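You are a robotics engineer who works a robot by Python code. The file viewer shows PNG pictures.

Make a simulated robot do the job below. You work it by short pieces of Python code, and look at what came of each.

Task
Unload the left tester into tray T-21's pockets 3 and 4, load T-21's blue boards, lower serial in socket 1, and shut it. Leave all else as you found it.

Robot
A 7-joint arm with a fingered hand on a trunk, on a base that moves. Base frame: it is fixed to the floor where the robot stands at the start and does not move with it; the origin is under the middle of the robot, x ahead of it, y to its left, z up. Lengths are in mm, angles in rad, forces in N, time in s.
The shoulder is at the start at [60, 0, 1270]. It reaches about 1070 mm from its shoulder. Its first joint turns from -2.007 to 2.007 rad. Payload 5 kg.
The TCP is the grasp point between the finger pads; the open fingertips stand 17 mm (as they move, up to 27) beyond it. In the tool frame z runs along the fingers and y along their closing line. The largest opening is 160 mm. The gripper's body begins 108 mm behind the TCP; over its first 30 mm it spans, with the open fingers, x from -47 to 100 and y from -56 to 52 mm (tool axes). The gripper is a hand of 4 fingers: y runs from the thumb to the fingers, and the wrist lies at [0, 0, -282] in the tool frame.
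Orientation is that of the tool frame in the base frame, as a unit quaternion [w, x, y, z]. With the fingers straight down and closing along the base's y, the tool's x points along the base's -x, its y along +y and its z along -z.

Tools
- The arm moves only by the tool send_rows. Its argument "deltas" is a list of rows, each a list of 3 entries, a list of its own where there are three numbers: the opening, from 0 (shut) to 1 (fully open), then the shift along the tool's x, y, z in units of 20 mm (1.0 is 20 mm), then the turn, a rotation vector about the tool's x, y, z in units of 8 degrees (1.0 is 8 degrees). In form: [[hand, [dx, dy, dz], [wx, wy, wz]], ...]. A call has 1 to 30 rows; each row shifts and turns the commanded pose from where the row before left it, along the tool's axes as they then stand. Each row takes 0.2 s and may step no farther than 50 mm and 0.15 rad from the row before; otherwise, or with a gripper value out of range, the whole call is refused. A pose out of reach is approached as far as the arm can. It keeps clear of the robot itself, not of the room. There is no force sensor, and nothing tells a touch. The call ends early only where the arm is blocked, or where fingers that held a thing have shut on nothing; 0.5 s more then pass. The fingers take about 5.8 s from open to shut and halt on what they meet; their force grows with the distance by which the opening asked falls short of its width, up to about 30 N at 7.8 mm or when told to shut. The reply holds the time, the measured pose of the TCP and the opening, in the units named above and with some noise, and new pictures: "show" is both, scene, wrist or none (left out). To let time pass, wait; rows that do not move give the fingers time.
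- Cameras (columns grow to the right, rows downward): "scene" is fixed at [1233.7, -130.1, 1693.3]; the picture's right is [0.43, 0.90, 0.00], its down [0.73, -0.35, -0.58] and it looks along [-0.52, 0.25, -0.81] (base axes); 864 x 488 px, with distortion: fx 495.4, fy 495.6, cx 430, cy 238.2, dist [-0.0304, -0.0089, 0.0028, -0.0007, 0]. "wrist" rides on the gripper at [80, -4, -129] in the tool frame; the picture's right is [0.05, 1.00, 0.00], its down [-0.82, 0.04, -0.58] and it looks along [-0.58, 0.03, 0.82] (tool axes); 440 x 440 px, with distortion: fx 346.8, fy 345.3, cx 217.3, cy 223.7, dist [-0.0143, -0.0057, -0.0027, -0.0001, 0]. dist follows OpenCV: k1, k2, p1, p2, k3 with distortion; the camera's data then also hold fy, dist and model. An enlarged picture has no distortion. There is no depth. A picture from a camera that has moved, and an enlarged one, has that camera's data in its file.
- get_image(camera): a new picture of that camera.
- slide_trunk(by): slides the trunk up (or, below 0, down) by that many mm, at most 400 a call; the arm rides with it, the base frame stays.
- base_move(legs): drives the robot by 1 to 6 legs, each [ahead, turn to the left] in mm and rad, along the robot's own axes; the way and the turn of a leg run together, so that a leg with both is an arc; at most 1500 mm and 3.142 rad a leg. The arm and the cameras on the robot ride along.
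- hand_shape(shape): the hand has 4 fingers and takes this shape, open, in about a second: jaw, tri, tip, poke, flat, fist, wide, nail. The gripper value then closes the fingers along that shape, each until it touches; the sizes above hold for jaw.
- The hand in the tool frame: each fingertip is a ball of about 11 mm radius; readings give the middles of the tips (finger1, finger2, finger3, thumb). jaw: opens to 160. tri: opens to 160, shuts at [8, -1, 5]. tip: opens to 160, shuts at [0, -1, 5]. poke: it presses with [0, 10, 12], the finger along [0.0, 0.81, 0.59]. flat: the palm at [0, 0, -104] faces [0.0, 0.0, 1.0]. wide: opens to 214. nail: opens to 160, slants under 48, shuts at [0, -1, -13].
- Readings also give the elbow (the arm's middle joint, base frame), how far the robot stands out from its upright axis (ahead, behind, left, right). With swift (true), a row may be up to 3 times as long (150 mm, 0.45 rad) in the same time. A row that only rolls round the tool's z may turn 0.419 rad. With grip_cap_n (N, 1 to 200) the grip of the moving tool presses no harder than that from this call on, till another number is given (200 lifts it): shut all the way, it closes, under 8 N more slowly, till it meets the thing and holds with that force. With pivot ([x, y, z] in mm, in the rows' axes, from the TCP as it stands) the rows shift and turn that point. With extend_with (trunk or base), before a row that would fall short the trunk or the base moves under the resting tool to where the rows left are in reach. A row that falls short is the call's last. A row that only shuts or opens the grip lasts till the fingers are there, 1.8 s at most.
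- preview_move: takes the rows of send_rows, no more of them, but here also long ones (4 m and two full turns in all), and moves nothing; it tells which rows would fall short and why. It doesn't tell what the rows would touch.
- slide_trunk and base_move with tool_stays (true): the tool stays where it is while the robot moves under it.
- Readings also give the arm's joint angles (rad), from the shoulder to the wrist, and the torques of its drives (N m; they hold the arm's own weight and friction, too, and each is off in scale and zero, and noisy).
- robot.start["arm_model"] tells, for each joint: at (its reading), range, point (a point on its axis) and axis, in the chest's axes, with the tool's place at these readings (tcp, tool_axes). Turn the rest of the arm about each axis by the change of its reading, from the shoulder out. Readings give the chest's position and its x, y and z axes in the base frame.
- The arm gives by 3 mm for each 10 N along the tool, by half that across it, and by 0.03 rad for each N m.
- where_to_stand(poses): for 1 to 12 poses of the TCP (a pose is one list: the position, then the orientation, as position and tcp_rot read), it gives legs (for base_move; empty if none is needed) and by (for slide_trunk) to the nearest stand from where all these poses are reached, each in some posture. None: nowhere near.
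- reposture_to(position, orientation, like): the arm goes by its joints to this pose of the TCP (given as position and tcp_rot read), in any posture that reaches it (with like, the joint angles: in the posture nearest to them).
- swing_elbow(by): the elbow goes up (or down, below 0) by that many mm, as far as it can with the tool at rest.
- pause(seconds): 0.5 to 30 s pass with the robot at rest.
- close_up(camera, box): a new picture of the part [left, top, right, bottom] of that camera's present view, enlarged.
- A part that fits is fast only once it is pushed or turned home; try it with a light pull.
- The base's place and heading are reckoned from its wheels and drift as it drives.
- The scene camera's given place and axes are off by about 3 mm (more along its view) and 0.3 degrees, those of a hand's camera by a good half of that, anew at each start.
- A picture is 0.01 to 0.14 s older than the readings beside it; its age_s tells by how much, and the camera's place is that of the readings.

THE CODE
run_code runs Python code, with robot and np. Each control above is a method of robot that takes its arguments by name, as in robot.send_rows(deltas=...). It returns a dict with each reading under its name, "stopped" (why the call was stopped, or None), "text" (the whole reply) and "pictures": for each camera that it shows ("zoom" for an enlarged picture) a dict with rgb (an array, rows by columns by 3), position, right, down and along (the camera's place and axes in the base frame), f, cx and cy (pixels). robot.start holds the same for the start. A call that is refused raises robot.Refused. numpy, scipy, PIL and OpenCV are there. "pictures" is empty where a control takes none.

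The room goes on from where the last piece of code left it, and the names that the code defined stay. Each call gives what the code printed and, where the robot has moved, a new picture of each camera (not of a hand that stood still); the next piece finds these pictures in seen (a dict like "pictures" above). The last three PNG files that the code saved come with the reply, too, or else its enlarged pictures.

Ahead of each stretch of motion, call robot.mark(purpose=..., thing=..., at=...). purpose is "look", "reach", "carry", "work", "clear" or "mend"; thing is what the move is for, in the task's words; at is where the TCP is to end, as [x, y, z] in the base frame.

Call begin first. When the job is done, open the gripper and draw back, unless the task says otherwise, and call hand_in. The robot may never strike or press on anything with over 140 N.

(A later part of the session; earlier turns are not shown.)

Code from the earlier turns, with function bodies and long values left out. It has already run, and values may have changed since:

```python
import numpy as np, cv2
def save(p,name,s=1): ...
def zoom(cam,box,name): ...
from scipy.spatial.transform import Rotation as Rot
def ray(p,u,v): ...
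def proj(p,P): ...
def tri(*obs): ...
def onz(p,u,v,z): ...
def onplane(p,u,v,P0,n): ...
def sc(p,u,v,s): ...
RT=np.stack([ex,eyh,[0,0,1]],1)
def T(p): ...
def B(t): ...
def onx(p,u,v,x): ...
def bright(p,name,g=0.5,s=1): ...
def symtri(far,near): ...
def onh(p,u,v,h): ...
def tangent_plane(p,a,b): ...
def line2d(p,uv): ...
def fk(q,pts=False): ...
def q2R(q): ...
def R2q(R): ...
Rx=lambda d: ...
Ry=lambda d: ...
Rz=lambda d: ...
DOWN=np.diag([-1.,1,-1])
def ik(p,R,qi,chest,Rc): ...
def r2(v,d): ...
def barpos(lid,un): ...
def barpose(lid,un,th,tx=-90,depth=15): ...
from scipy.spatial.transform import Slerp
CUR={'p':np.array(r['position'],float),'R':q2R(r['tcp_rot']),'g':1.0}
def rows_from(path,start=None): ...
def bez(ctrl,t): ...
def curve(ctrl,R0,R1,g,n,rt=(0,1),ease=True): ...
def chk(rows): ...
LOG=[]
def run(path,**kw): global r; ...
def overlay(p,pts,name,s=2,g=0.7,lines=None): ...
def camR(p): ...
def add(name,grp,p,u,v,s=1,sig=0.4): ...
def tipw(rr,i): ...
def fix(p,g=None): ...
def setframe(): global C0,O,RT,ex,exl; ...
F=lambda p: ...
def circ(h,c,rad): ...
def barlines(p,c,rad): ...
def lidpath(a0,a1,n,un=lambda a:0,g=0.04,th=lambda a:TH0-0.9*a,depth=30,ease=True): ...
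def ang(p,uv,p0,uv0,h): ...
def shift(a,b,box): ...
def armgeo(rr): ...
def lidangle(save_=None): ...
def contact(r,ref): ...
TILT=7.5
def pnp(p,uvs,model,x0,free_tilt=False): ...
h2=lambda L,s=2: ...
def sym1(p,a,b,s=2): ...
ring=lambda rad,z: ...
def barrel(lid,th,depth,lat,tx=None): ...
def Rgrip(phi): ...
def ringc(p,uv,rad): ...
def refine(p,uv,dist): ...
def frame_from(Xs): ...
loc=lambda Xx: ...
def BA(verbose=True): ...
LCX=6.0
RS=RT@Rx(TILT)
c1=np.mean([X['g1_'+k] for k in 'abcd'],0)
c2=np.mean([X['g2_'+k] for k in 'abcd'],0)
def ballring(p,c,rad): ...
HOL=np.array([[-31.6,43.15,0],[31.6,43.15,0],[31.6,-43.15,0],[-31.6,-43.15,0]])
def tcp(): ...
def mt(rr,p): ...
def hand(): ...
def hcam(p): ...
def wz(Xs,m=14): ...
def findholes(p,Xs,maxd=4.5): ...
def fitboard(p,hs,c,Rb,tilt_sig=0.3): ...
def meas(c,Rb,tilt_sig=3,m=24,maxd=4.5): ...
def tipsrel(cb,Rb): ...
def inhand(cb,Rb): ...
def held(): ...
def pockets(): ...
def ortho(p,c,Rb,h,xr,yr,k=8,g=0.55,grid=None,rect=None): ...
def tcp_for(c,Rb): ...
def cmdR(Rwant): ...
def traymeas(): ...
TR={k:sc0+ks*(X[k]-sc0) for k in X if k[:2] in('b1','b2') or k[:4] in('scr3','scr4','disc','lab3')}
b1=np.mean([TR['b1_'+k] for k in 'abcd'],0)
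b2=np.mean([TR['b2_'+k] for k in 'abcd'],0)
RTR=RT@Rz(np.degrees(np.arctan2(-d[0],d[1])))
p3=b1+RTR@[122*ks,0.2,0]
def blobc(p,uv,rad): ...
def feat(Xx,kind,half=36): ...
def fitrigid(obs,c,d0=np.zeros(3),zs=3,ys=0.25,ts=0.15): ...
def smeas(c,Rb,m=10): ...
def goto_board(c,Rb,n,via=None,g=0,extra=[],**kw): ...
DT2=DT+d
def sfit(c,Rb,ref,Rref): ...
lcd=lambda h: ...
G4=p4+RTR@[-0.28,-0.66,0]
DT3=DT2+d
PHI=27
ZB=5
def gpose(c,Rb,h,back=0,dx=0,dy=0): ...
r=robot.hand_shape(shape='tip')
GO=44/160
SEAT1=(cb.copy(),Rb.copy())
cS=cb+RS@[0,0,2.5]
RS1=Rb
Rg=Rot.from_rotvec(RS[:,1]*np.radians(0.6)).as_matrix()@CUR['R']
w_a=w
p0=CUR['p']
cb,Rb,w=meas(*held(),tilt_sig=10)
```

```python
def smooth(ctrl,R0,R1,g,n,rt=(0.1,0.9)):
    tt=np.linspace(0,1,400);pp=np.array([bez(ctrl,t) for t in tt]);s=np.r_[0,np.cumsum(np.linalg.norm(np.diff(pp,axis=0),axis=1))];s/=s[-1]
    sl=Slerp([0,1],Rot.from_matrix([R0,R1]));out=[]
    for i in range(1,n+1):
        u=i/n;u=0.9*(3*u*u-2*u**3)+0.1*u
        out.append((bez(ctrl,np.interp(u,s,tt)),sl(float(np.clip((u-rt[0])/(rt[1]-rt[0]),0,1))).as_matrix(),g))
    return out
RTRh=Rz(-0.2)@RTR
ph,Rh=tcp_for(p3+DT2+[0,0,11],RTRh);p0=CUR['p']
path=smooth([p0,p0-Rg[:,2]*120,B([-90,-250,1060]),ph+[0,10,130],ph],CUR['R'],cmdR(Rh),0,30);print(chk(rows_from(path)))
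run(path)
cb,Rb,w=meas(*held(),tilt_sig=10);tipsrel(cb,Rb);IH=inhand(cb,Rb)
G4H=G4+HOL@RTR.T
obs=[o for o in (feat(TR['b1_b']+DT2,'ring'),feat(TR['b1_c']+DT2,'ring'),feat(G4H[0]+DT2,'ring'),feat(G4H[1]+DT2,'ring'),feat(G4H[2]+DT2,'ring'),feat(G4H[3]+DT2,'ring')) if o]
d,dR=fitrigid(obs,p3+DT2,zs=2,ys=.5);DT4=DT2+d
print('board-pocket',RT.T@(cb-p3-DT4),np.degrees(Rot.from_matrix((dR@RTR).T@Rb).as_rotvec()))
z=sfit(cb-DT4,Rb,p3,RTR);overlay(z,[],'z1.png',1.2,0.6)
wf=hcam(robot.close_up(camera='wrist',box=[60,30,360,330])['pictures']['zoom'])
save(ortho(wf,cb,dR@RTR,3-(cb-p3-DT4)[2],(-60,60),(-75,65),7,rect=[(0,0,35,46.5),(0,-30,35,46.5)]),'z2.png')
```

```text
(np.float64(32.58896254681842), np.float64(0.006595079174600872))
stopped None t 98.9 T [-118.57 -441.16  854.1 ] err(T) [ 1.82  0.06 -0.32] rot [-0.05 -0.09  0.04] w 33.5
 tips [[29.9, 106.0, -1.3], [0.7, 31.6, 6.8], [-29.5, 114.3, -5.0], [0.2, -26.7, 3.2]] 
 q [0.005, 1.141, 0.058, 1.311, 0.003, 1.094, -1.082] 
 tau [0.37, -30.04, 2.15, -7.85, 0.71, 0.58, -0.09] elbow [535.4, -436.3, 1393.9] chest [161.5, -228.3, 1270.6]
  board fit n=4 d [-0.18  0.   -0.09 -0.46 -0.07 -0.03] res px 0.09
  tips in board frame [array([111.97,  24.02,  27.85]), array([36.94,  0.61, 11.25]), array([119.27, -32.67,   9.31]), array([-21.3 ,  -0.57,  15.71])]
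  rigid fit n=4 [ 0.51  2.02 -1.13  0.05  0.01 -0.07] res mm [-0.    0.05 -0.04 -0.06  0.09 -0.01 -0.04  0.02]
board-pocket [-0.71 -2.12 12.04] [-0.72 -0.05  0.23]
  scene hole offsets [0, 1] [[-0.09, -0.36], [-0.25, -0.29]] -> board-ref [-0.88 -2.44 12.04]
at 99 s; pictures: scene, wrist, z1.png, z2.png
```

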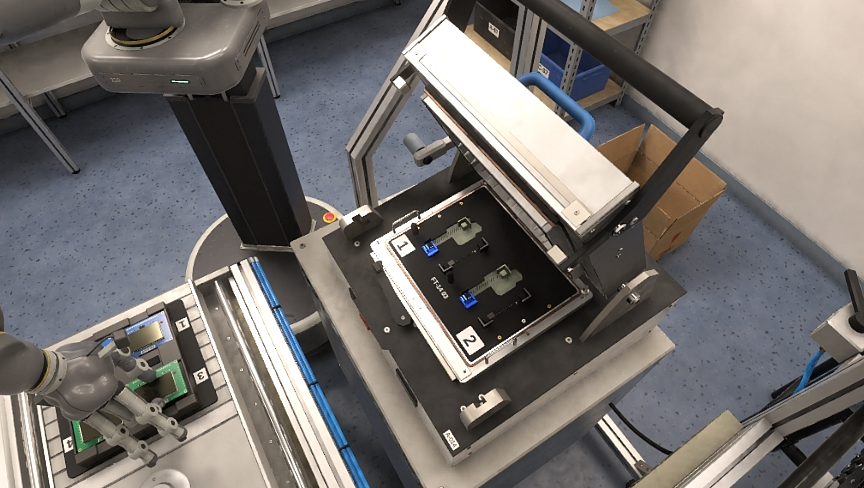

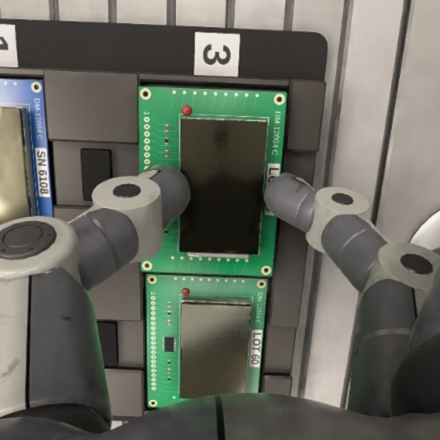

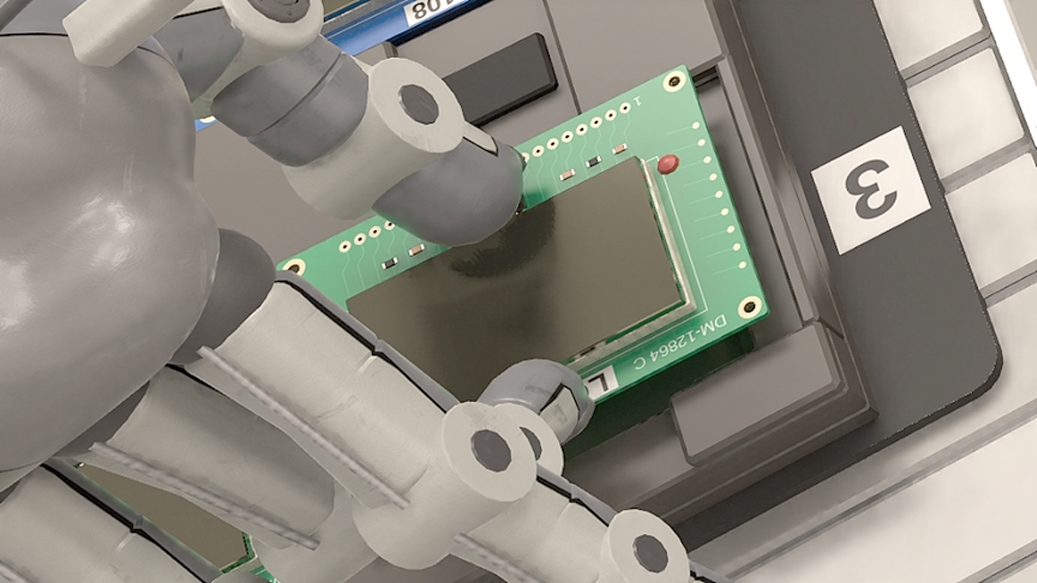

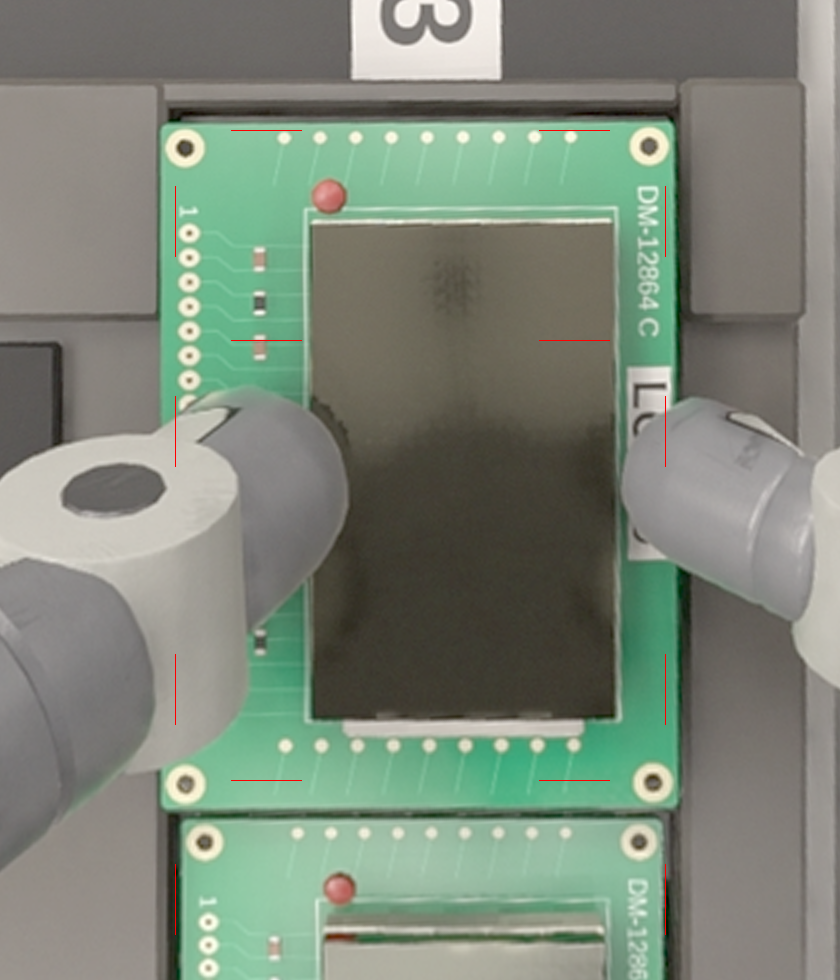

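```python
p0=CUR['p'];Rg=CUR['R']
run([(p0+RT@np.array(d),Rg,0) for d in ([0.4,1.5,-2],[0.6,2.0,-4.5],[0.6,2.0,-7.5],[0.6,2.0,-10.5],[0.6,2.0,-12.3])])
cb,Rb,w=meas(*held(),tilt_sig=10);tipsrel(cb,Rb)
obs=[o for o in (feat(TR['b1_b']+DT4,'ring'),feat(G4H[0]+DT4,'ring'),feat(G4H[1]+DT4,'ring'),feat(G4H[3]+DT4,'ring')) if o]
d,dR=fitrigid(obs,p3+DT4,zs=2,ys=.5)
print('board-pocket',RT.T@(cb-p3-DT4-d),np.degrees(Rot.from_matrix((dR@RTR).T@Rb).as_rotvec()))
z=sfit(p3,RTR,p3,RTR);overlay(z,p3+HOL@RTR.T,'z1.png',1.2,0.6);overlay(w,[],'z2.png',1.6,0.6)
```

```text
stopped None t 100.2 T [-117.95 -441.03  844.3 ] err(T) [ 1.84 -1.8   2.18] rot [ 0.02 -0.33 -0.01] w 33.7
 tips [[29.9, 106.0, -1.3], [0.8, 29.3, 5.7], [-29.5, 114.3, -5.0], [0.2, -26.6, 5.0]] 
 q [0.003, 1.162, 0.063, 1.304, 0.012, 1.073, -1.079] 
 tau [0.73, -28.04, 2.48, -7.37, 0.43, -0.03, -0.05] elbow [534.9, -439.5, 1390.7] chest [161.0, -228.1, 1270.7]
  board fit n=4 d [-0.64 -0.01 -0.02  0.41 -0.49 -0.2 ] res px 0.06
  tips in board frame [array([112.76,  24.61,  26.72]), array([35.4 ,  0.54, 12.08]), array([120.1 , -32.19,   8.52]), array([-20.47,   0.13,  14.24])]
  rigid fit n=3 [ 0.08 -0.82 -0.42  0.02  0.02 -0.12] res mm [ 0.01  0.02 -0.07 -0.03  0.06  0.  ]
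board-pocket [-0.75  0.72  0.11] [-0.21 -0.79  0.03]
  scene hole offsets [0, 1] [[-0.54, 0.47], [-1.19, 0.31]] -> board-ref [-0.87  0.39  0.  ]
at 100 s; pictures: scene, wrist, z1.png, z2.png
```

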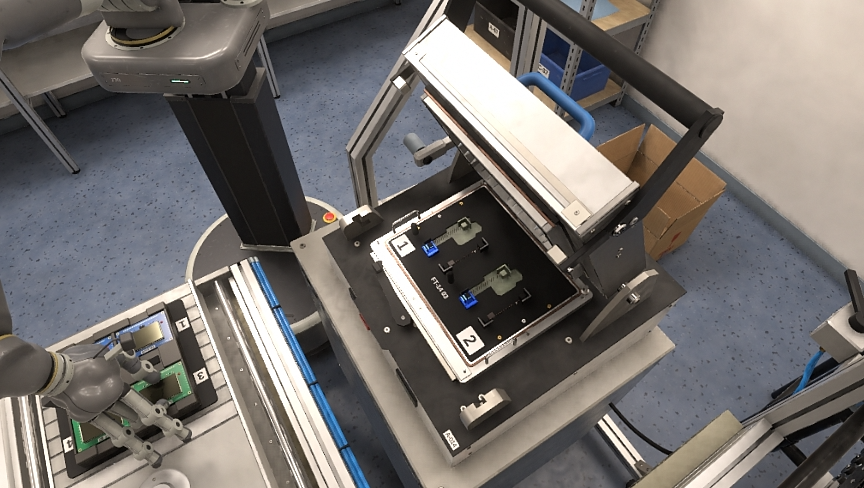

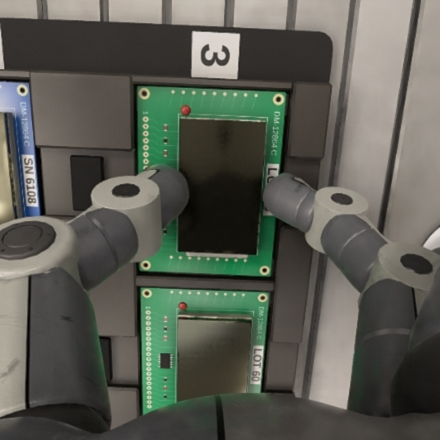

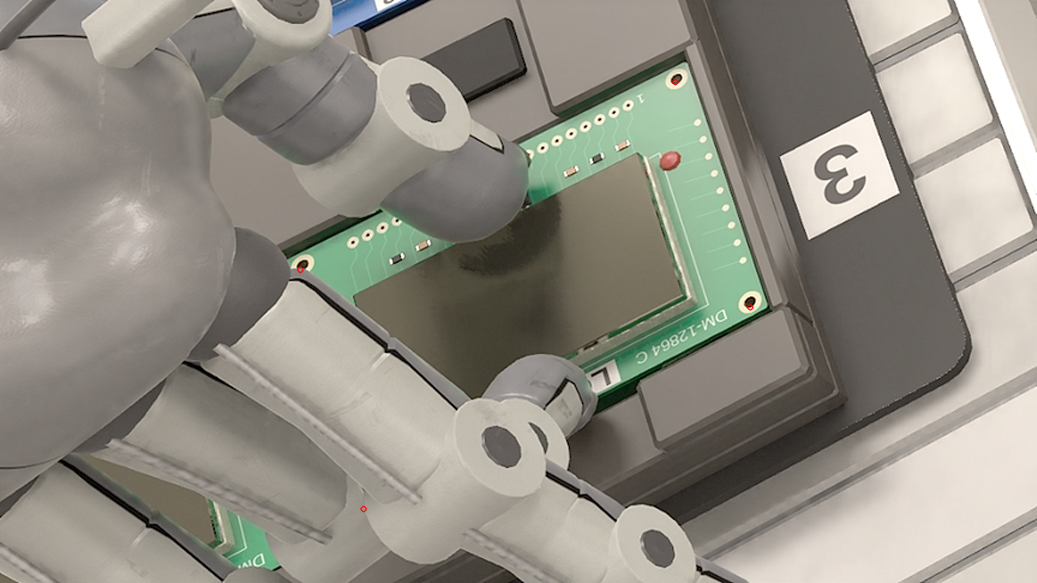

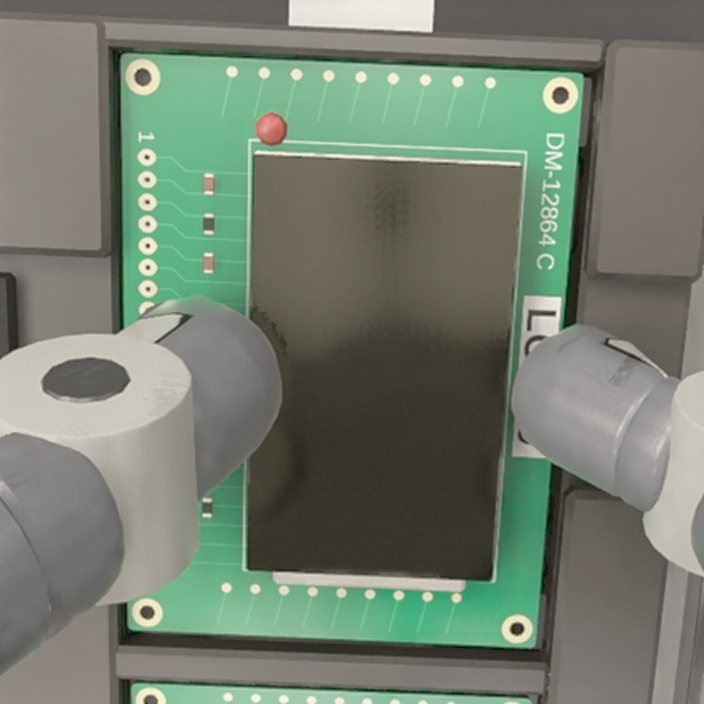

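```python
p0=CUR['p'];Rg=CUR['R'];GO=43/160
robot.mark(purpose='clear',thing='green board in pocket 3',at=[float(x) for x in p0+[0,0,25]])
run([(p0+[0,0,1.5],Rg,GO),(p0+[0,0,1.5],Rg,GO)],grip_cap_n=14)
def gpose(c,Rb,h,back=0,dx=0,dy=0,roll=0.6):
    R=Rb@Ry(roll)@Rx(PHI-TILT)@Rz(-90)@DOWN
    return c+Rb@np.array([LCX+dx,dy,h])-R@np.array([0,0,ZB])-R[:,2]*back,R
robot.mark(purpose='reach',thing='blue board SN 6103 in pocket 2',at=[float(x) for x in gpose(b2+DT4,RTRh,13)[0]])
p1,R1=gpose(b2+DT4,RTRh,23);p0=CUR['p']
path=curve([p0,p0+[0,0,60],p1+[0,0,50],p1],Rg,R1,GO,12);print(chk(rows_from(path)),[(T(p)-T(p0)).round() for p,_,_ in path[:4]])
run(path)
cb,Rb,w=meas(b2+DT4,RTRh);tipsrel(cb,Rb);overlay(w,[],'z2.png',1.6,0.6)
z=sfit(p3,RTR,p3,RTR);overlay(z,p3+HOL@RTR.T,'z1.png',1.2,0.6)
```

```text
stopped None t 101.1 T [-118.05 -441.02  844.3 ] err(T) [ 1.74 -1.79  0.68] rot [ 0.03 -0.17  0.02] w 42.0
 tips [[29.2, 123.2, -13.1], [0.8, 29.3, 5.7], [-30.0, 119.3, -10.3], [0.0, -34.1, 4.5]] 
 q [0.003, 1.162, 0.061, 1.304, 0.01, 1.075, -1.077] 
 tau [-0.79, -30.56, 2.59, -7.41, 0.66, 0.5, -0.13] elbow [537.7, -438.0, 1389.7] chest [161.3, -228.2, 1270.6]
(np.float64(24.20619648732428), np.float64(0.0029134373355373727)) [array([-1., -1.,  9.]), array([-5., -4., 19.]), array([-13., -11.,  29.]), array([-25., -21.,  37.])]
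stopped None t 103.9 T [-239.76 -541.5   851.5 ] err(T) [ 0.61 -1.24 -0.54] rot [0.1  0.06 0.03] w 42.6
 tips [[29.7, 124.8, -15.2], [0.1, 33.8, 7.0], [-30.9, 121.2, -10.5], [0.0, -34.1, 4.5]] 
 q [0.22, 1.079, 0.021, 1.459, -0.01, 1.033, -1.295] 
 tau [-1.11, -29.09, 1.65, -6.87, 0.51, 0.52, -0.07] elbow [480.2, -495.9, 1419.5] chest [160.9, -227.0, 1269.3]
  board fit n=4 d [-0.85 -0.16  1.32  0.06 -0.02 -0.  ] res px 0.07
  tips in board frame [array([131.97,  21.5 ,  49.16]), array([40.62,  0.98, 19.43]), array([128.11, -34.04,  24.51]), array([-27.24,   0.01,  22.56])]
  scene hole offsets [0, 1, 2, 3] [[-0.4, 0.47], [-0.62, 0.44], [-0.73, 0.74], [-0.51, 0.78]] -> board-ref [-0.57  0.61  0.  ]
at 104 s; pictures: scene, wrist, z2.png, z1.png
```

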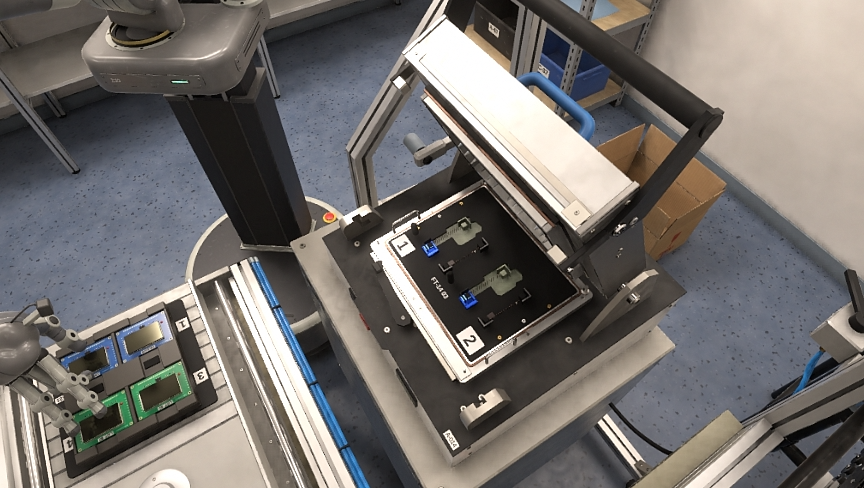

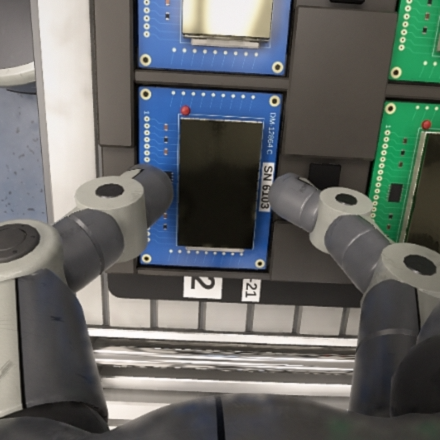

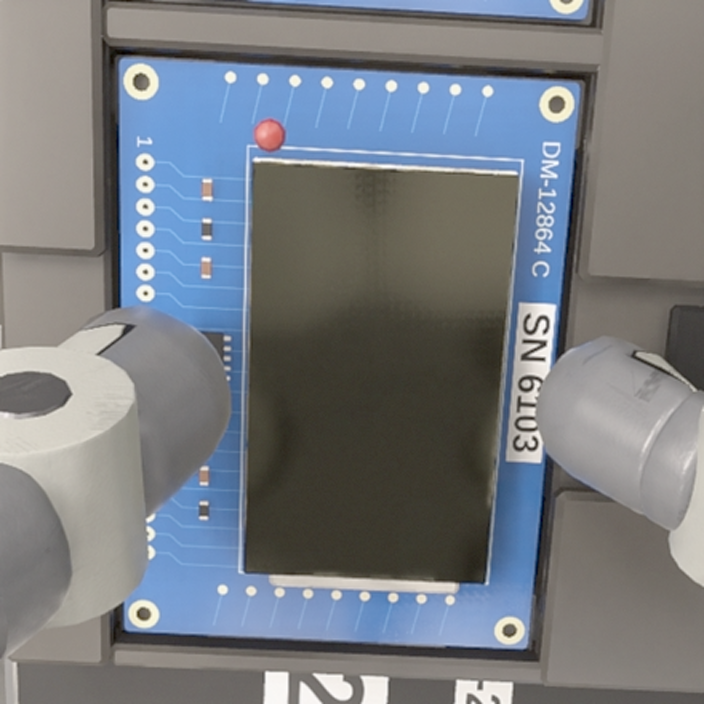

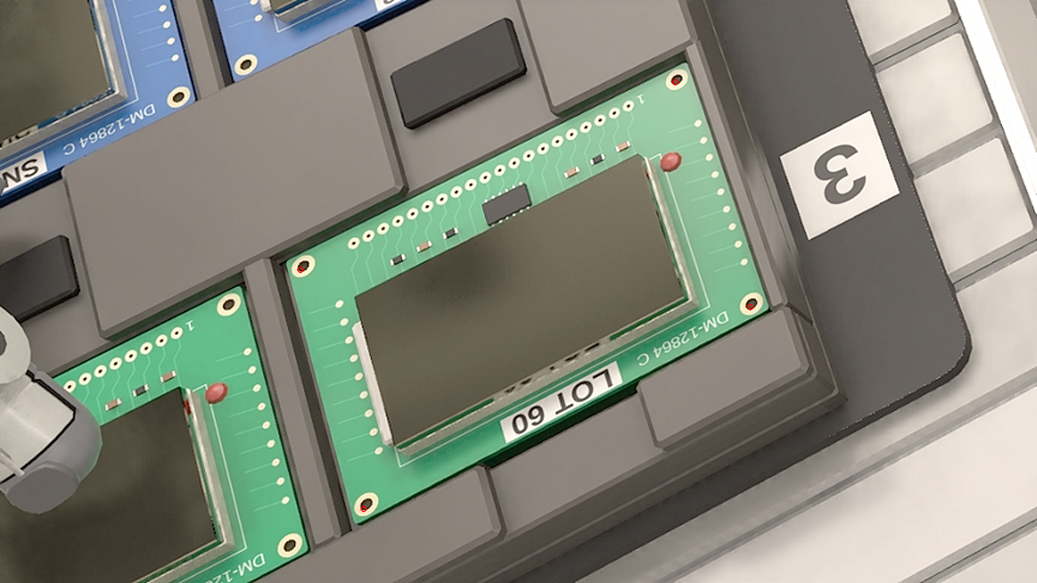

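```python
cP,RP=cb,Rb
p0=CUR['p'];Rg=Rz(-1.5)@CUR['R'];pg=p0+RT@[-1.7,-0.6,-8.7]
run([(p0+RT@[-1.4,-0.5,-3],Rg,GO),(p0+RT@[-1.7,-0.6,-6.5],Rg,GO),(pg,Rg,GO)],grip_cap_n=200)
cb,Rb,w=meas(cP,RP);tipsrel(cb,Rb)
```

```text
stopped None t 104.8 T [-240.37 -541.54  844.9 ] err(T) [ 1.71 -0.67  1.56] rot [ 0.15 -0.11  0.1 ] w 42.7
 tips [[29.7, 124.8, -15.2], [0.1, 31.2, 5.9], [-30.9, 121.2, -10.5], [0.0, -34.1, 4.5]] 
 q [0.225, 1.089, 0.023, 1.459, 0.007, 1.014, -1.279] 
 tau [0.53, -27.05, 1.29, -6.76, 0.07, 0.18, -0.16] elbow [478.5, -498.4, 1414.1] chest [160.5, -226.7, 1269.4]
  board fit n=4 d [-0.98 -0.27 -2.49  0.04 -0.07  0.1 ] res px 0.09
  tips in board frame [array([131.81,  17.8 ,  43.18]), array([37.4 , -0.57, 14.34]), array([126.5 , -37.62,  18.51]), array([-27.88,   0.58,  16.28])]
at 105 s; pictures: scene, wrist, 209_zoom.png
```

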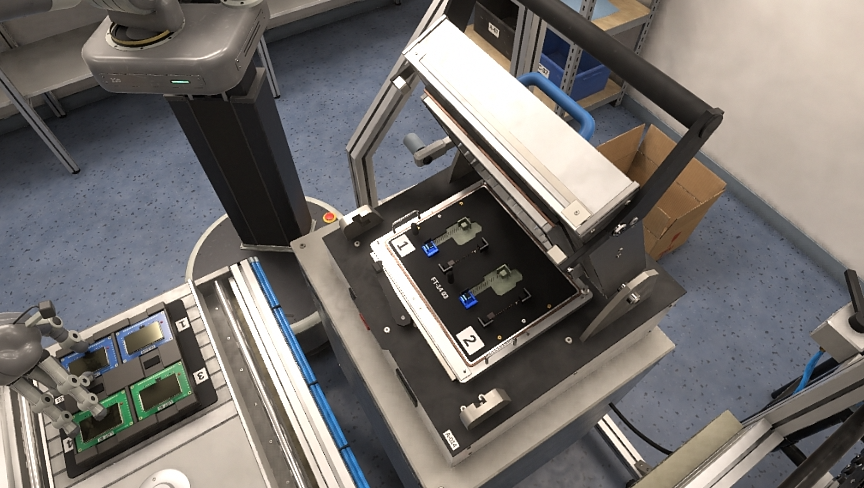

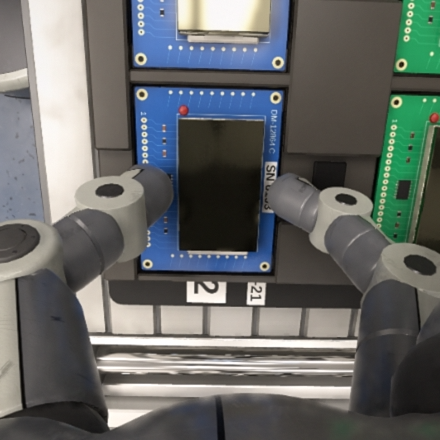

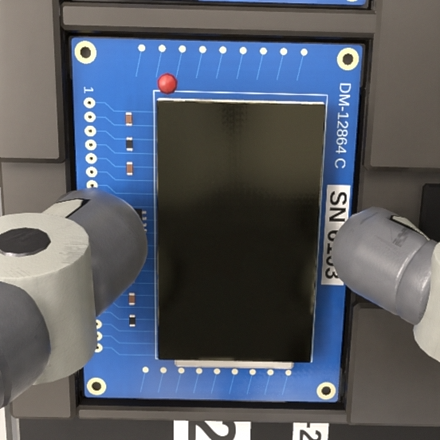

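```python
zz=fix(robot.close_up(camera='scene',box=[45,325,135,435])['pictures']['zoom']);overlay(zz,[],'z1.png',2,0.55)
zb=robot.close_up(camera='wrist',box=[245,150,345,250])['pictures']['zoom'];overlay(zb,[],'z2.png',2,0.5)
pts,ax=armgeo(r);pt,Rt=hand()
for i in range(4):
    c=pt+Rt@np.array(r['fingertips'][i]);J=np.array([np.cross(ax[j],(c-pts[j])/1000) for j in range(7)]);print(i,-J@[0,0,4])
print(np.array(r['joint torques'])-LOG[-2]['joint torques'])
```

```text
0 [ 0.    2.45 -0.63  1.01 -0.38 -0.19  0.16]
1 [ 0.    2.25 -0.34  0.81 -0.2  -0.28  0.04]
2 [ 0.    2.6  -0.48  1.16 -0.28 -0.02  0.16]
3 [ 0.    2.07 -0.17  0.63 -0.09 -0.38 -0.05]
[ 1.64  2.04 -0.36  0.11 -0.44 -0.34 -0.09]
at 105 s; pictures: z1.png, z2.png
```

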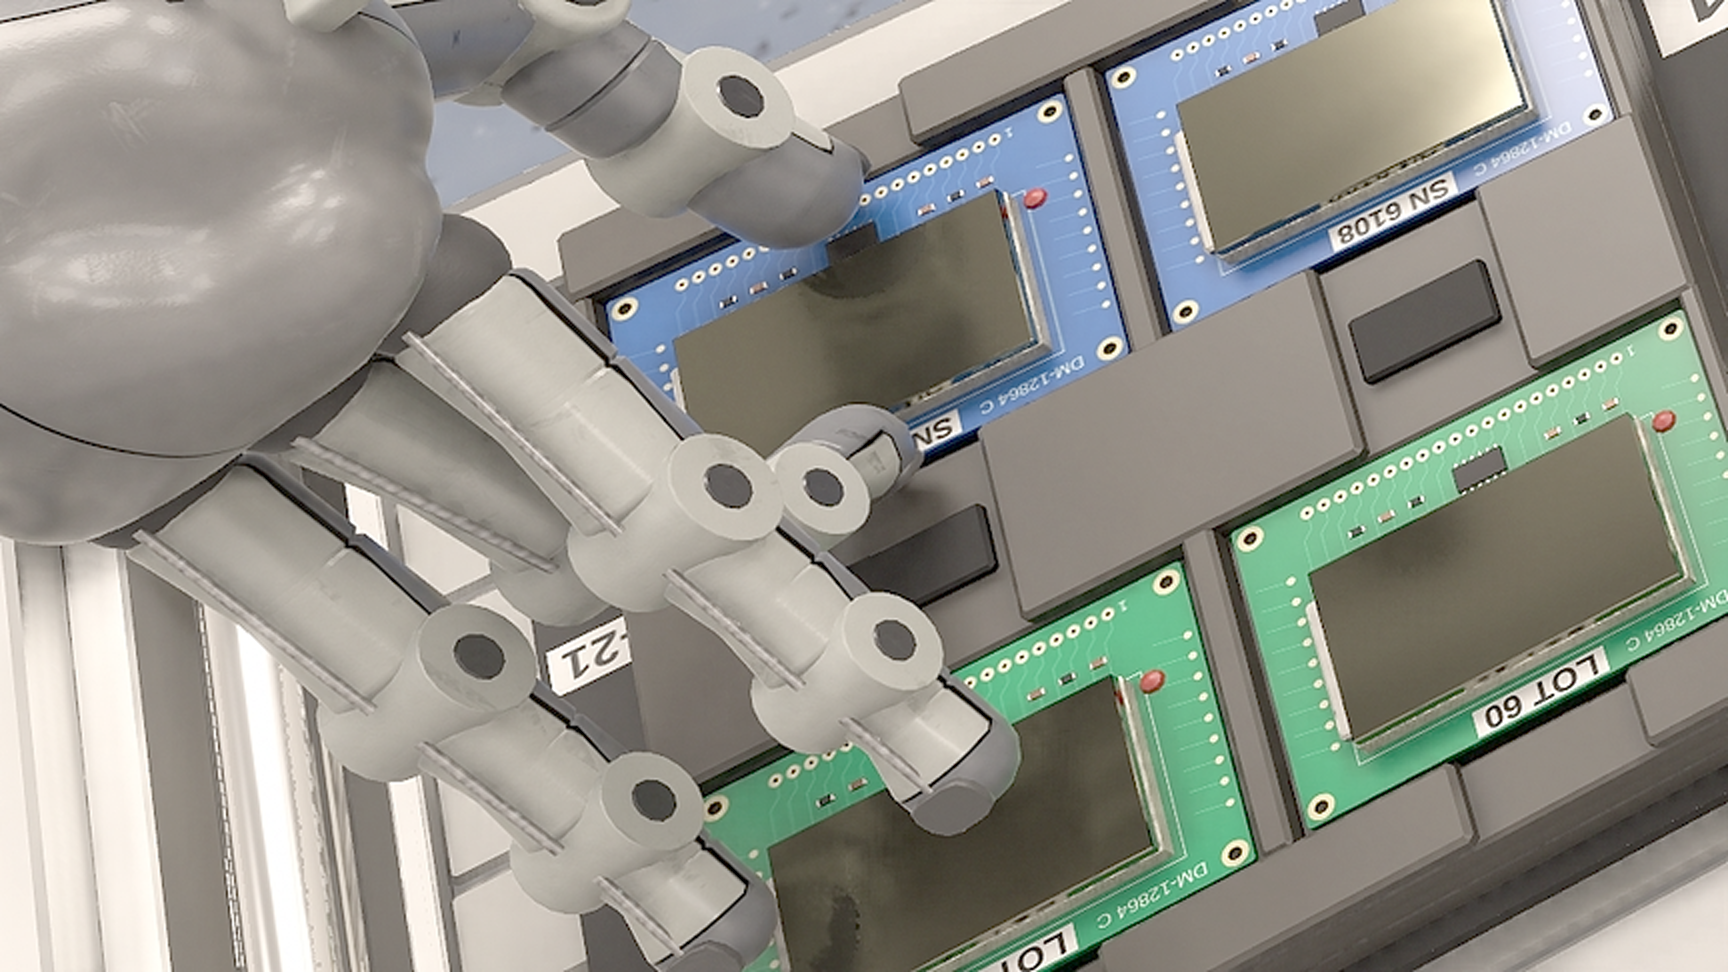

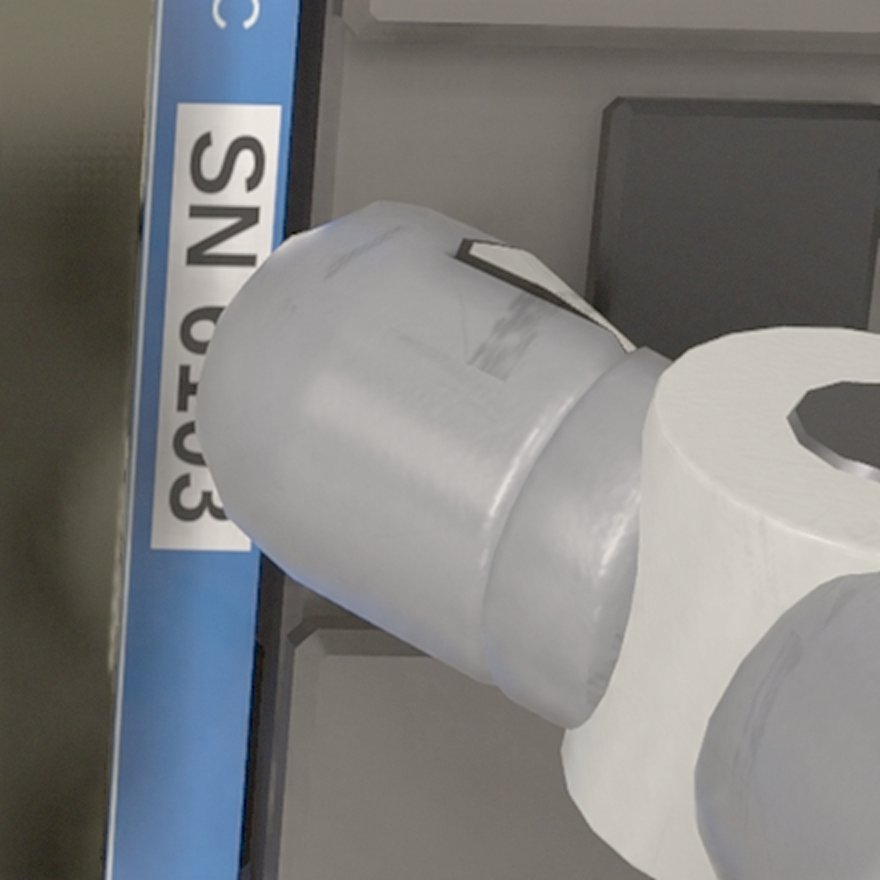

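```python
p0=CUR['p'];Rg=CUR['R']
run([(p0+RT@[-0.5,0,0],Rg,GO),(p0+RT@[-0.5,0,0],Rg,0)],grip_cap_n=4)
cb,Rb,w=meas(cP,RP);tipsrel(cb,Rb);IH=inhand(cb,Rb);w_a=w
overlay(w,[],'z1.png',1.6,0.6)
```

```text
stopped None t 106.2 T [-241.86 -541.38  843.7 ] err(T) [ 0.71 -0.52  0.36] rot [ 0.09 -0.01  0.04] w 28.1
 tips [[29.9, 114.9, -7.1], [0.2, 23.8, 5.8], [-29.9, 115.8, -8.4], [-0.4, -26.2, 4.3]] 
 q [0.225, 1.089, 0.021, 1.463, 0.007, 1.012, -1.278] 
 tau [0.26, -27.49, 1.27, -6.38, 0.12, 0.41, -0.09] elbow [478.5, -498.4, 1414.1] chest [160.7, -226.9, 1269.3]
  board fit n=4 d [-2.15 -0.31 -1.38  0.05 -0.07  0.04] res px 0.29
  tips in board frame [array([122.61,  21.04,  34.36]), array([30.66, -0.27, 13.38]), array([121.8 , -35.77,  15.65]), array([-19.33,  -0.03,  15.19])]
at 106 s; pictures: scene, wrist, z1.png
```

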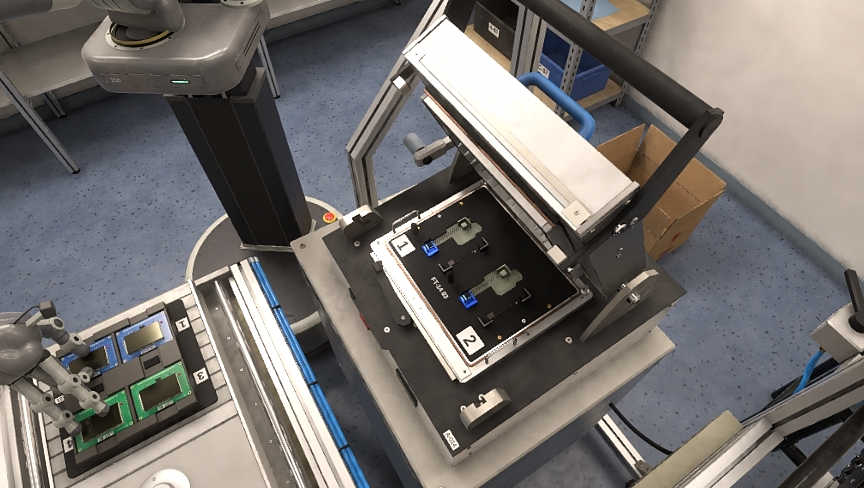

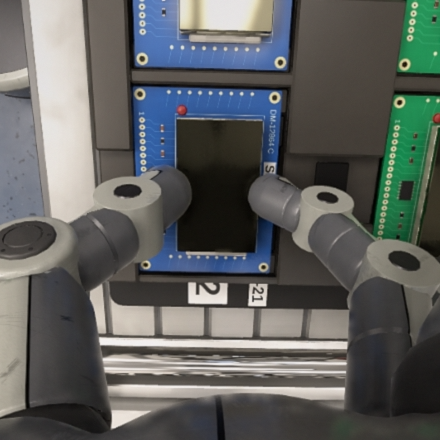

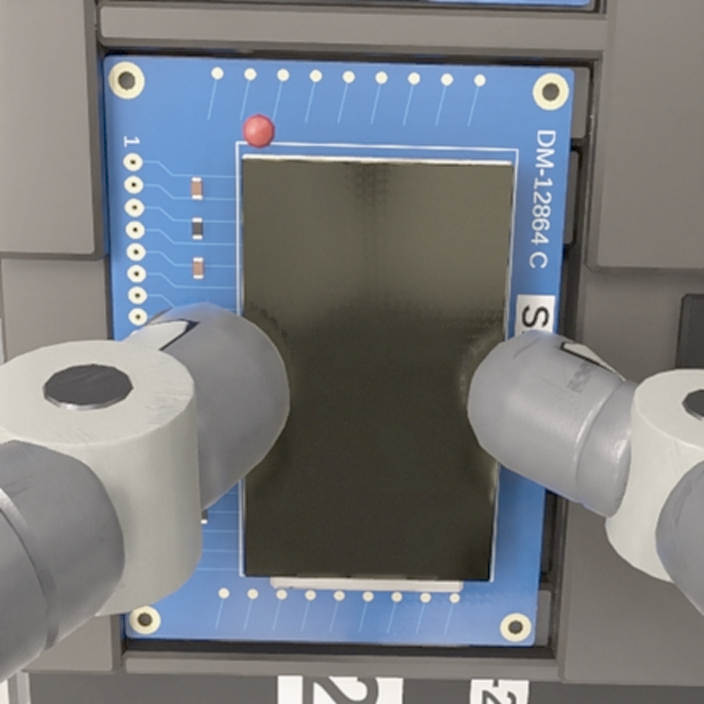

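```python
robot.mark(purpose='carry',thing='blue board SN 6103 to socket 1',at=[float(x) for x in gpose(cS,RS1,13)[0]])
p0=CUR['p']
run([(p0+RT@[0.1*h,0,h],Rg,0) for h in (1,2.5,4.5,6.5,8)])
cb,Rb,w=meas(*held(),tilt_sig=10);tipsrel(cb,Rb);IH=inhand(cb,Rb);overlay(w,[],'z1.png',1.6,0.6)
print(RT.T@(cb-cP),np.degrees(Rot.from_matrix(RP.T@Rb).as_rotvec()))
```

```text
stopped None t 107.5 T [-241.64 -540.2   850.3 ] err(T) [ 0.14  0.66 -1.04] rot [ 0.09 -0.01  0.04] w 24.0
 tips [[30.3, 105.6, -1.2], [-0.2, 19.7, 4.9], [-29.8, 113.9, -5.2], [-0.6, -22.2, 3.3]] 
 q [0.225, 1.075, 0.021, 1.47, 0.003, 1.019, -1.278] 
 tau [0.51, -28.46, 1.35, -6.66, 0.01, 0.81, -0.07] elbow [476.9, -498.9, 1419.5] chest [161.0, -226.9, 1269.3]
  board fit n=2 d [-1.24 -0.16 -2.34 -0.    0.   -0.  ] res px 0.0
  tips in board frame [array([114.55,  23.79,  31.38]), array([27.8 , -0.68, 16.48]), array([121.14, -34.4 ,  15.02]), array([-14.09,  -0.5 ,  18.35])]
[-2.6  -0.45  4.28] [ 0.05 -0.07  0.03]
at 108 s; pictures: scene, wrist, z1.png
```

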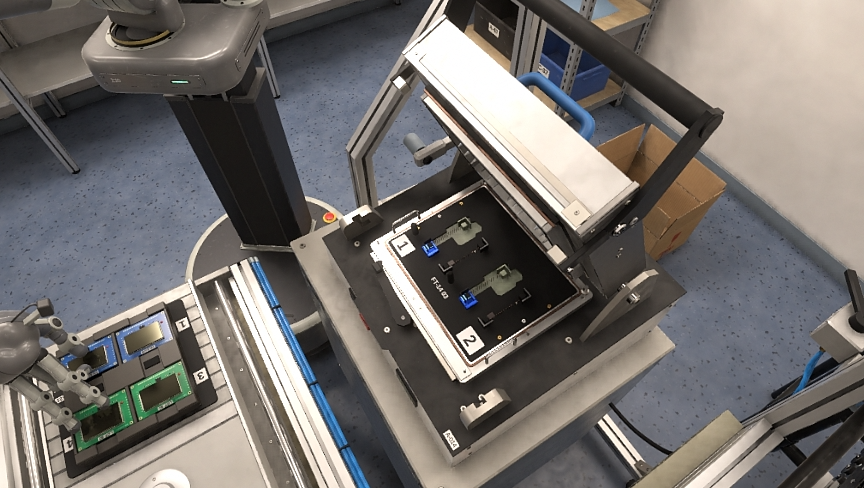

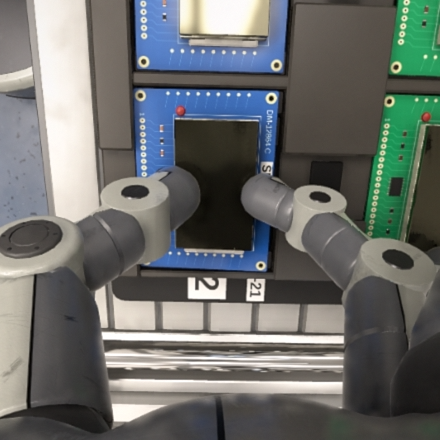

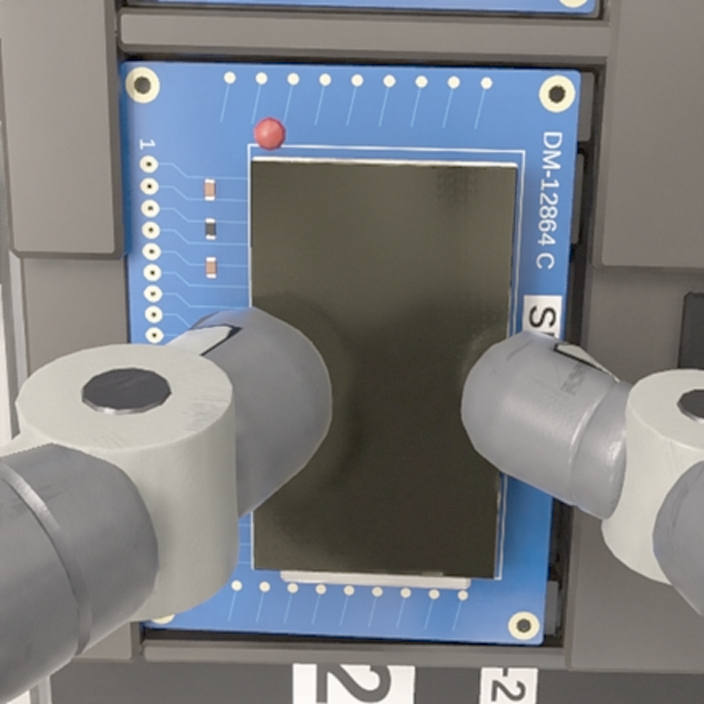

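```python
p0=CUR['p'];Rg=CUR['R']
robot.mark(purpose='mend',thing='blue board SN 6103 (grip anew with the nails)',at=[float(x) for x in p0+[0,0,70]])
pl=p0+RT@[0.6,0,-4]
run([(p0+RT@[0.3,0,-2],Rg,0),(pl,Rg,0),(pl,Rg,38/160)]+curve([pl,pl+[0,0,40],pl+RT@[0,10,75]],Rg,Rg,38/160,5))
cb,Rb,w=meas(cP+RT@[-1.5,0,0],RP);overlay(w,[],'z1.png',1.6,0.6)
z=sfit(b2,RTR,b2,RTR);overlay(z,b2+HOL@RTR.T,'z2.png',1,0.6)
cP,RP=cb,Rb
PHI=22;ZB=-13
def gpose(c,Rb,h,back=0,dx=0,dy=0):
    R=Rb@Rx(PHI-TILT)@Rz(90)@DOWN
    return c+Rb@np.array([LCX+dx,dy,h])-R@np.array([0,0,ZB])-R[:,2]*back,R
def rollpath(p0,p1,t0,t1,y0,y1,n,g):
    return [(p0+(p1-p0)*i/n,RTRh@Rx(t0+(t1-t0)*i/n)@Rz(y0+(y1-y0)*i/n)@DOWN,g) for i in range(1,n+1)]
p1,R1=gpose(cP,RTRh,50)
full=rollpath(CUR['p'],p1,19.5,14.5,-91.5,-270,6,.3)+[(*gpose(cP,RTRh,13),.3),(*gpose(cP,RTRh,100),.3),(*gpose(B([-60,-200,1020]),RS,13),.3),(*gpose(c2,RS,13,back=120),.3),(*gpose(c2,RS,13),.3),(*gpose(c2,RS,13,back=60),.3),(*gpose(c1,RS,13,back=60),.3),(*gpose(c1,RS,13),.3)]
print(robot.preview_move(deltas=rows_from(full))['text'])
ch=np.array(r['chest position']);Rc=np.array(r['chest axes']).T;q=np.array(r['joint angles'])
for p,R,g in full:
    q,e=ik(p,R,q,ch,Rc);o=fk(q,True)[2];print(q,round(e,1),'elbow',T(ch+Rc@o[3]),'wrist',T(ch+Rc@o[5]))
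```

```text
stopped None t 110.2 T [-240.52 -531.37  920.9 ] err(T) [ 0.65 -0.5  -1.44] rot [-0.09 -0.02  0.12] w 37.2
 tips [[30.2, 124.5, -15.4], [-0.1, 29.5, 5.6], [-30.1, 125.2, -15.0], [0.5, -32.5, 4.5]] 
 q [0.215, 0.922, 0.023, 1.555, -0.03, 1.093, -1.267] 
 tau [-0.41, -26.79, 1.99, -7.4, 0.4, 0.58, -0.16] elbow [461.2, -477.4, 1472.3] chest [161.0, -227.0, 1269.3]
  board fit n=4 d [-0.64 -1.45  0.41 -0.11 -0.04  0.09] res px 0.13
  scene hole offsets [1] [[-2.14, 0.01]] -> board-ref [-2.14  0.01  0.  ]
every row is in reach
fingertips at the last pose, as now bent (base frame): [[662.0, 87.0, 926.0], [754.0, 132.0, 918.0], [657.0, 142.0, 948.0], [815.0, 137.0, 920.0]]
[ 0.12  0.93 -0.11  1.56  0.1   1.09 -0.84] 0.0 elbow [-410.69 -411.57 1468.18] wrist [-241.9  -622.08 1179.51]
[ 0.02  0.96 -0.24  1.57  0.23  1.09 -0.41] 0.0 elbow [-388.98 -393.3  1460.07] wrist [-242.27 -619.22 1170.98]
[-0.08  1.   -0.37  1.57  0.36  1.11  0.02] 0.0 elbow [-367.6  -374.19 1448.56] wrist [-242.64 -616.32 1162.39]
[-0.17  1.04 -0.5   1.58  0.48  1.15  0.45] 0.0 elbow [-347.03 -354.43 1433.48] wrist [-243.02 -613.4  1153.75]
[-0.25  1.1  -0.62  1.58  0.59  1.19  0.88] 0.0 elbow [-327.89 -334.37 1414.82] wrist [-243.39 -610.46 1145.06]
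[-0.33  1.17 -0.73  1.58  0.7   1.25  1.32] 0.0 elbow [-310.84 -314.52 1392.82] wrist [-243.75 -607.49 1136.31]
[-0.31  1.24 -0.7   1.54  0.75  1.21  1.32] 0.0 elbow [-305.78 -323.04 1366.47] wrist [-243.74 -607.49 1099.31]
[-0.35  1.08 -0.77  1.62  0.62  1.31  1.33] 0.0 elbow [-320.36 -302.98 1426.18] wrist [-243.74 -607.49 1186.31]
[-0.92  0.92 -0.75  1.55  0.62  1.46  1.91] 0.0 elbow [-337.66 -112.06 1480.8 ] wrist [ -54.05 -302.4  1282.13]
[-1.11  1.25 -0.75  0.75  0.64  1.61  2.56] 0.1 elbow [-311.3   -30.7  1363.31] wrist [  77.36   -6.66 1296.26]
[-1.1   1.46 -0.71  0.57  0.73  1.47  2.69] 0.0 elbow [-300.07  -28.08 1281.11] wrist [  77.4    38.31 1185.01]
[-1.11  1.34 -0.72  0.69  0.69  1.52  2.62] 0.0 elbow [-305.76  -25.66 1327.63] wrist [  77.44   15.85 1240.63]
[-1.38  1.03 -0.71  1.44  0.84  1.24  2.42] 0.0 elbow [-388.32   36.93 1444.32] wrist [ -50.34   15.92 1240.7 ]
[-1.38  1.13 -0.67  1.39  0.93  1.17  2.43] 0.0 elbow [-377.14   49.13 1406.99] wrist [ -50.38   38.39 1185.07]
at 110 s; pictures: scene, wrist, z1.png, z2.png
```

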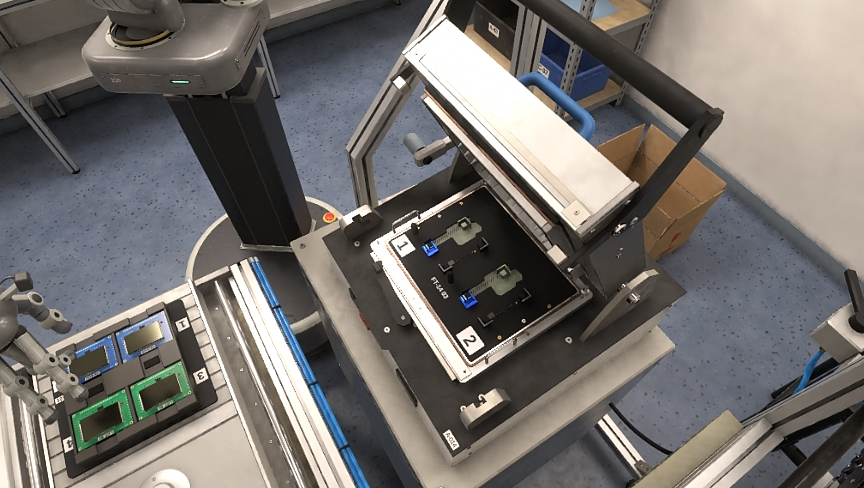

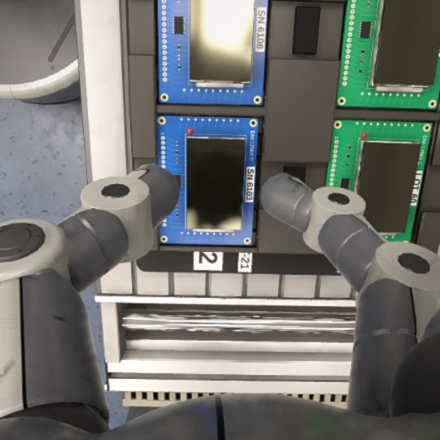

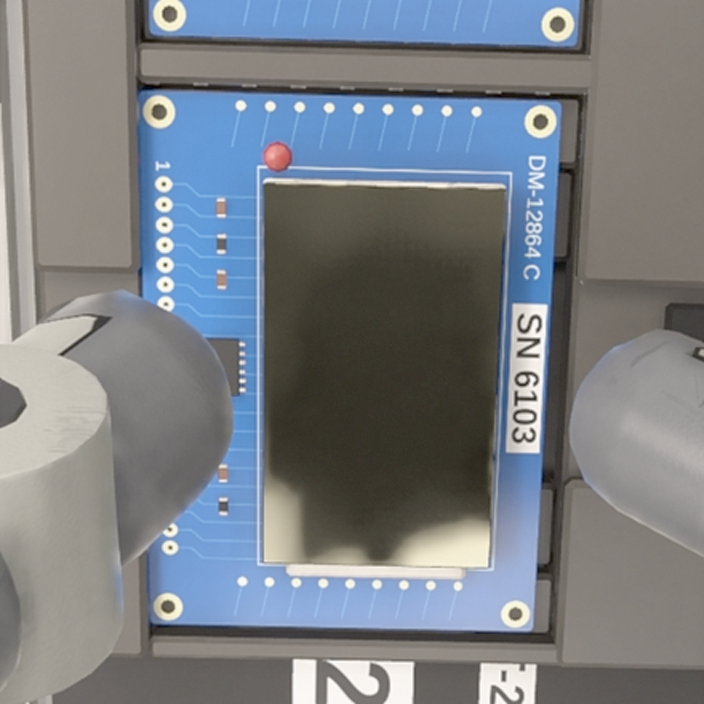

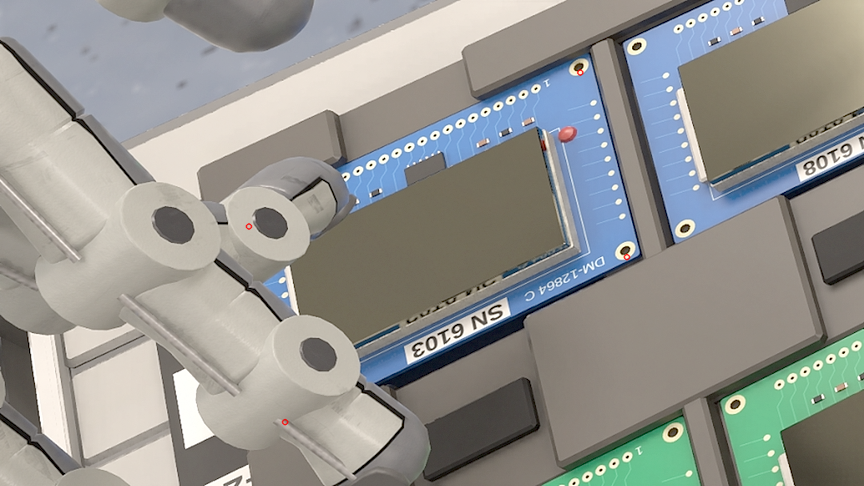

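```python
DTb=cP-(b2+RTR@[-2.1,0,0]);print(RT.T@DTb)
cB1=b1+DTb+RT@[0.5,1,-1]
robot.mark(purpose='reach',thing='blue board SN 6108 in pocket 1',at=[float(x) for x in gpose(cB1,RTRh,15)[0]])
r=robot.hand_shape(shape='nail')
GO=44/160
p1,R1=gpose(cB1,RTRh,38);p0=CUR['p'];R0=CUR['R'];N=25
E0=Rot.from_matrix(R0@(RTRh@Rx(19.5)@Rz(-91.5)@DOWN).T).as_rotvec()
path=[]
for i in range(1,N+1):
    s=min(i/22,1);u=i/N
    path.append((bez([p0,p0+RT@[0,50,5],p1+[0,0,60],p1+[0,0,50],p1],u),Rot.from_rotvec(E0*(1-s)).as_matrix()@RTRh@Rx(19.5-5*s)@Rz(-91.5-178.5*s)@DOWN,GO))
print(chk(rows_from(path)),min((p+R@[x,125,-14])[2]-11 for p,R,_ in path for x in (30,-30)))
run(path,grip_cap_n=200)
cb,Rb,w=meas(cB1,RTRh,maxd=8);tipsrel(cb,Rb);overlay(w,cB1+HOL@RTRh.T,'z1.png',2,0.6)
```

```text
[-6.33 -1.83 -2.4 ]
(np.float64(7.975768720298024), np.float64(0.14157944755185892)) 845.5179652197371
stopped None t 116.5 T [-240.67 -433.93  852.1 ] err(T) [0.04 0.68 1.62] rot [-0.11  0.03 -0.12] w 43.1
 tips [[30.1, 123.6, -14.8], [-0.8, 32.9, -12.0], [-30.1, 125.2, -15.0], [-0.1, -34.9, -14.4]] 
 q [-0.496, 1.091, -0.67, 1.808, 0.841, 1.075, 1.374] 
 tau [0.94, -23.75, -7.51, -4.59, -0.1, 0.44, 0.05] elbow [570.9, -289.9, 1421.1] chest [160.8, -226.7, 1269.9]
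  board fit n=2 d [-0.63  0.79 -0.78  0.    0.    0.06] res px 0.0
  tips in board frame [array([-117.06,  -29.99,   33.12]), array([-26.27,   0.35,  38.04]), array([-118.47,   28.28,   48.28]), array([41.53, -1.13, 40.15])]
at 117 s; pictures: scene, wrist, z1.png
```

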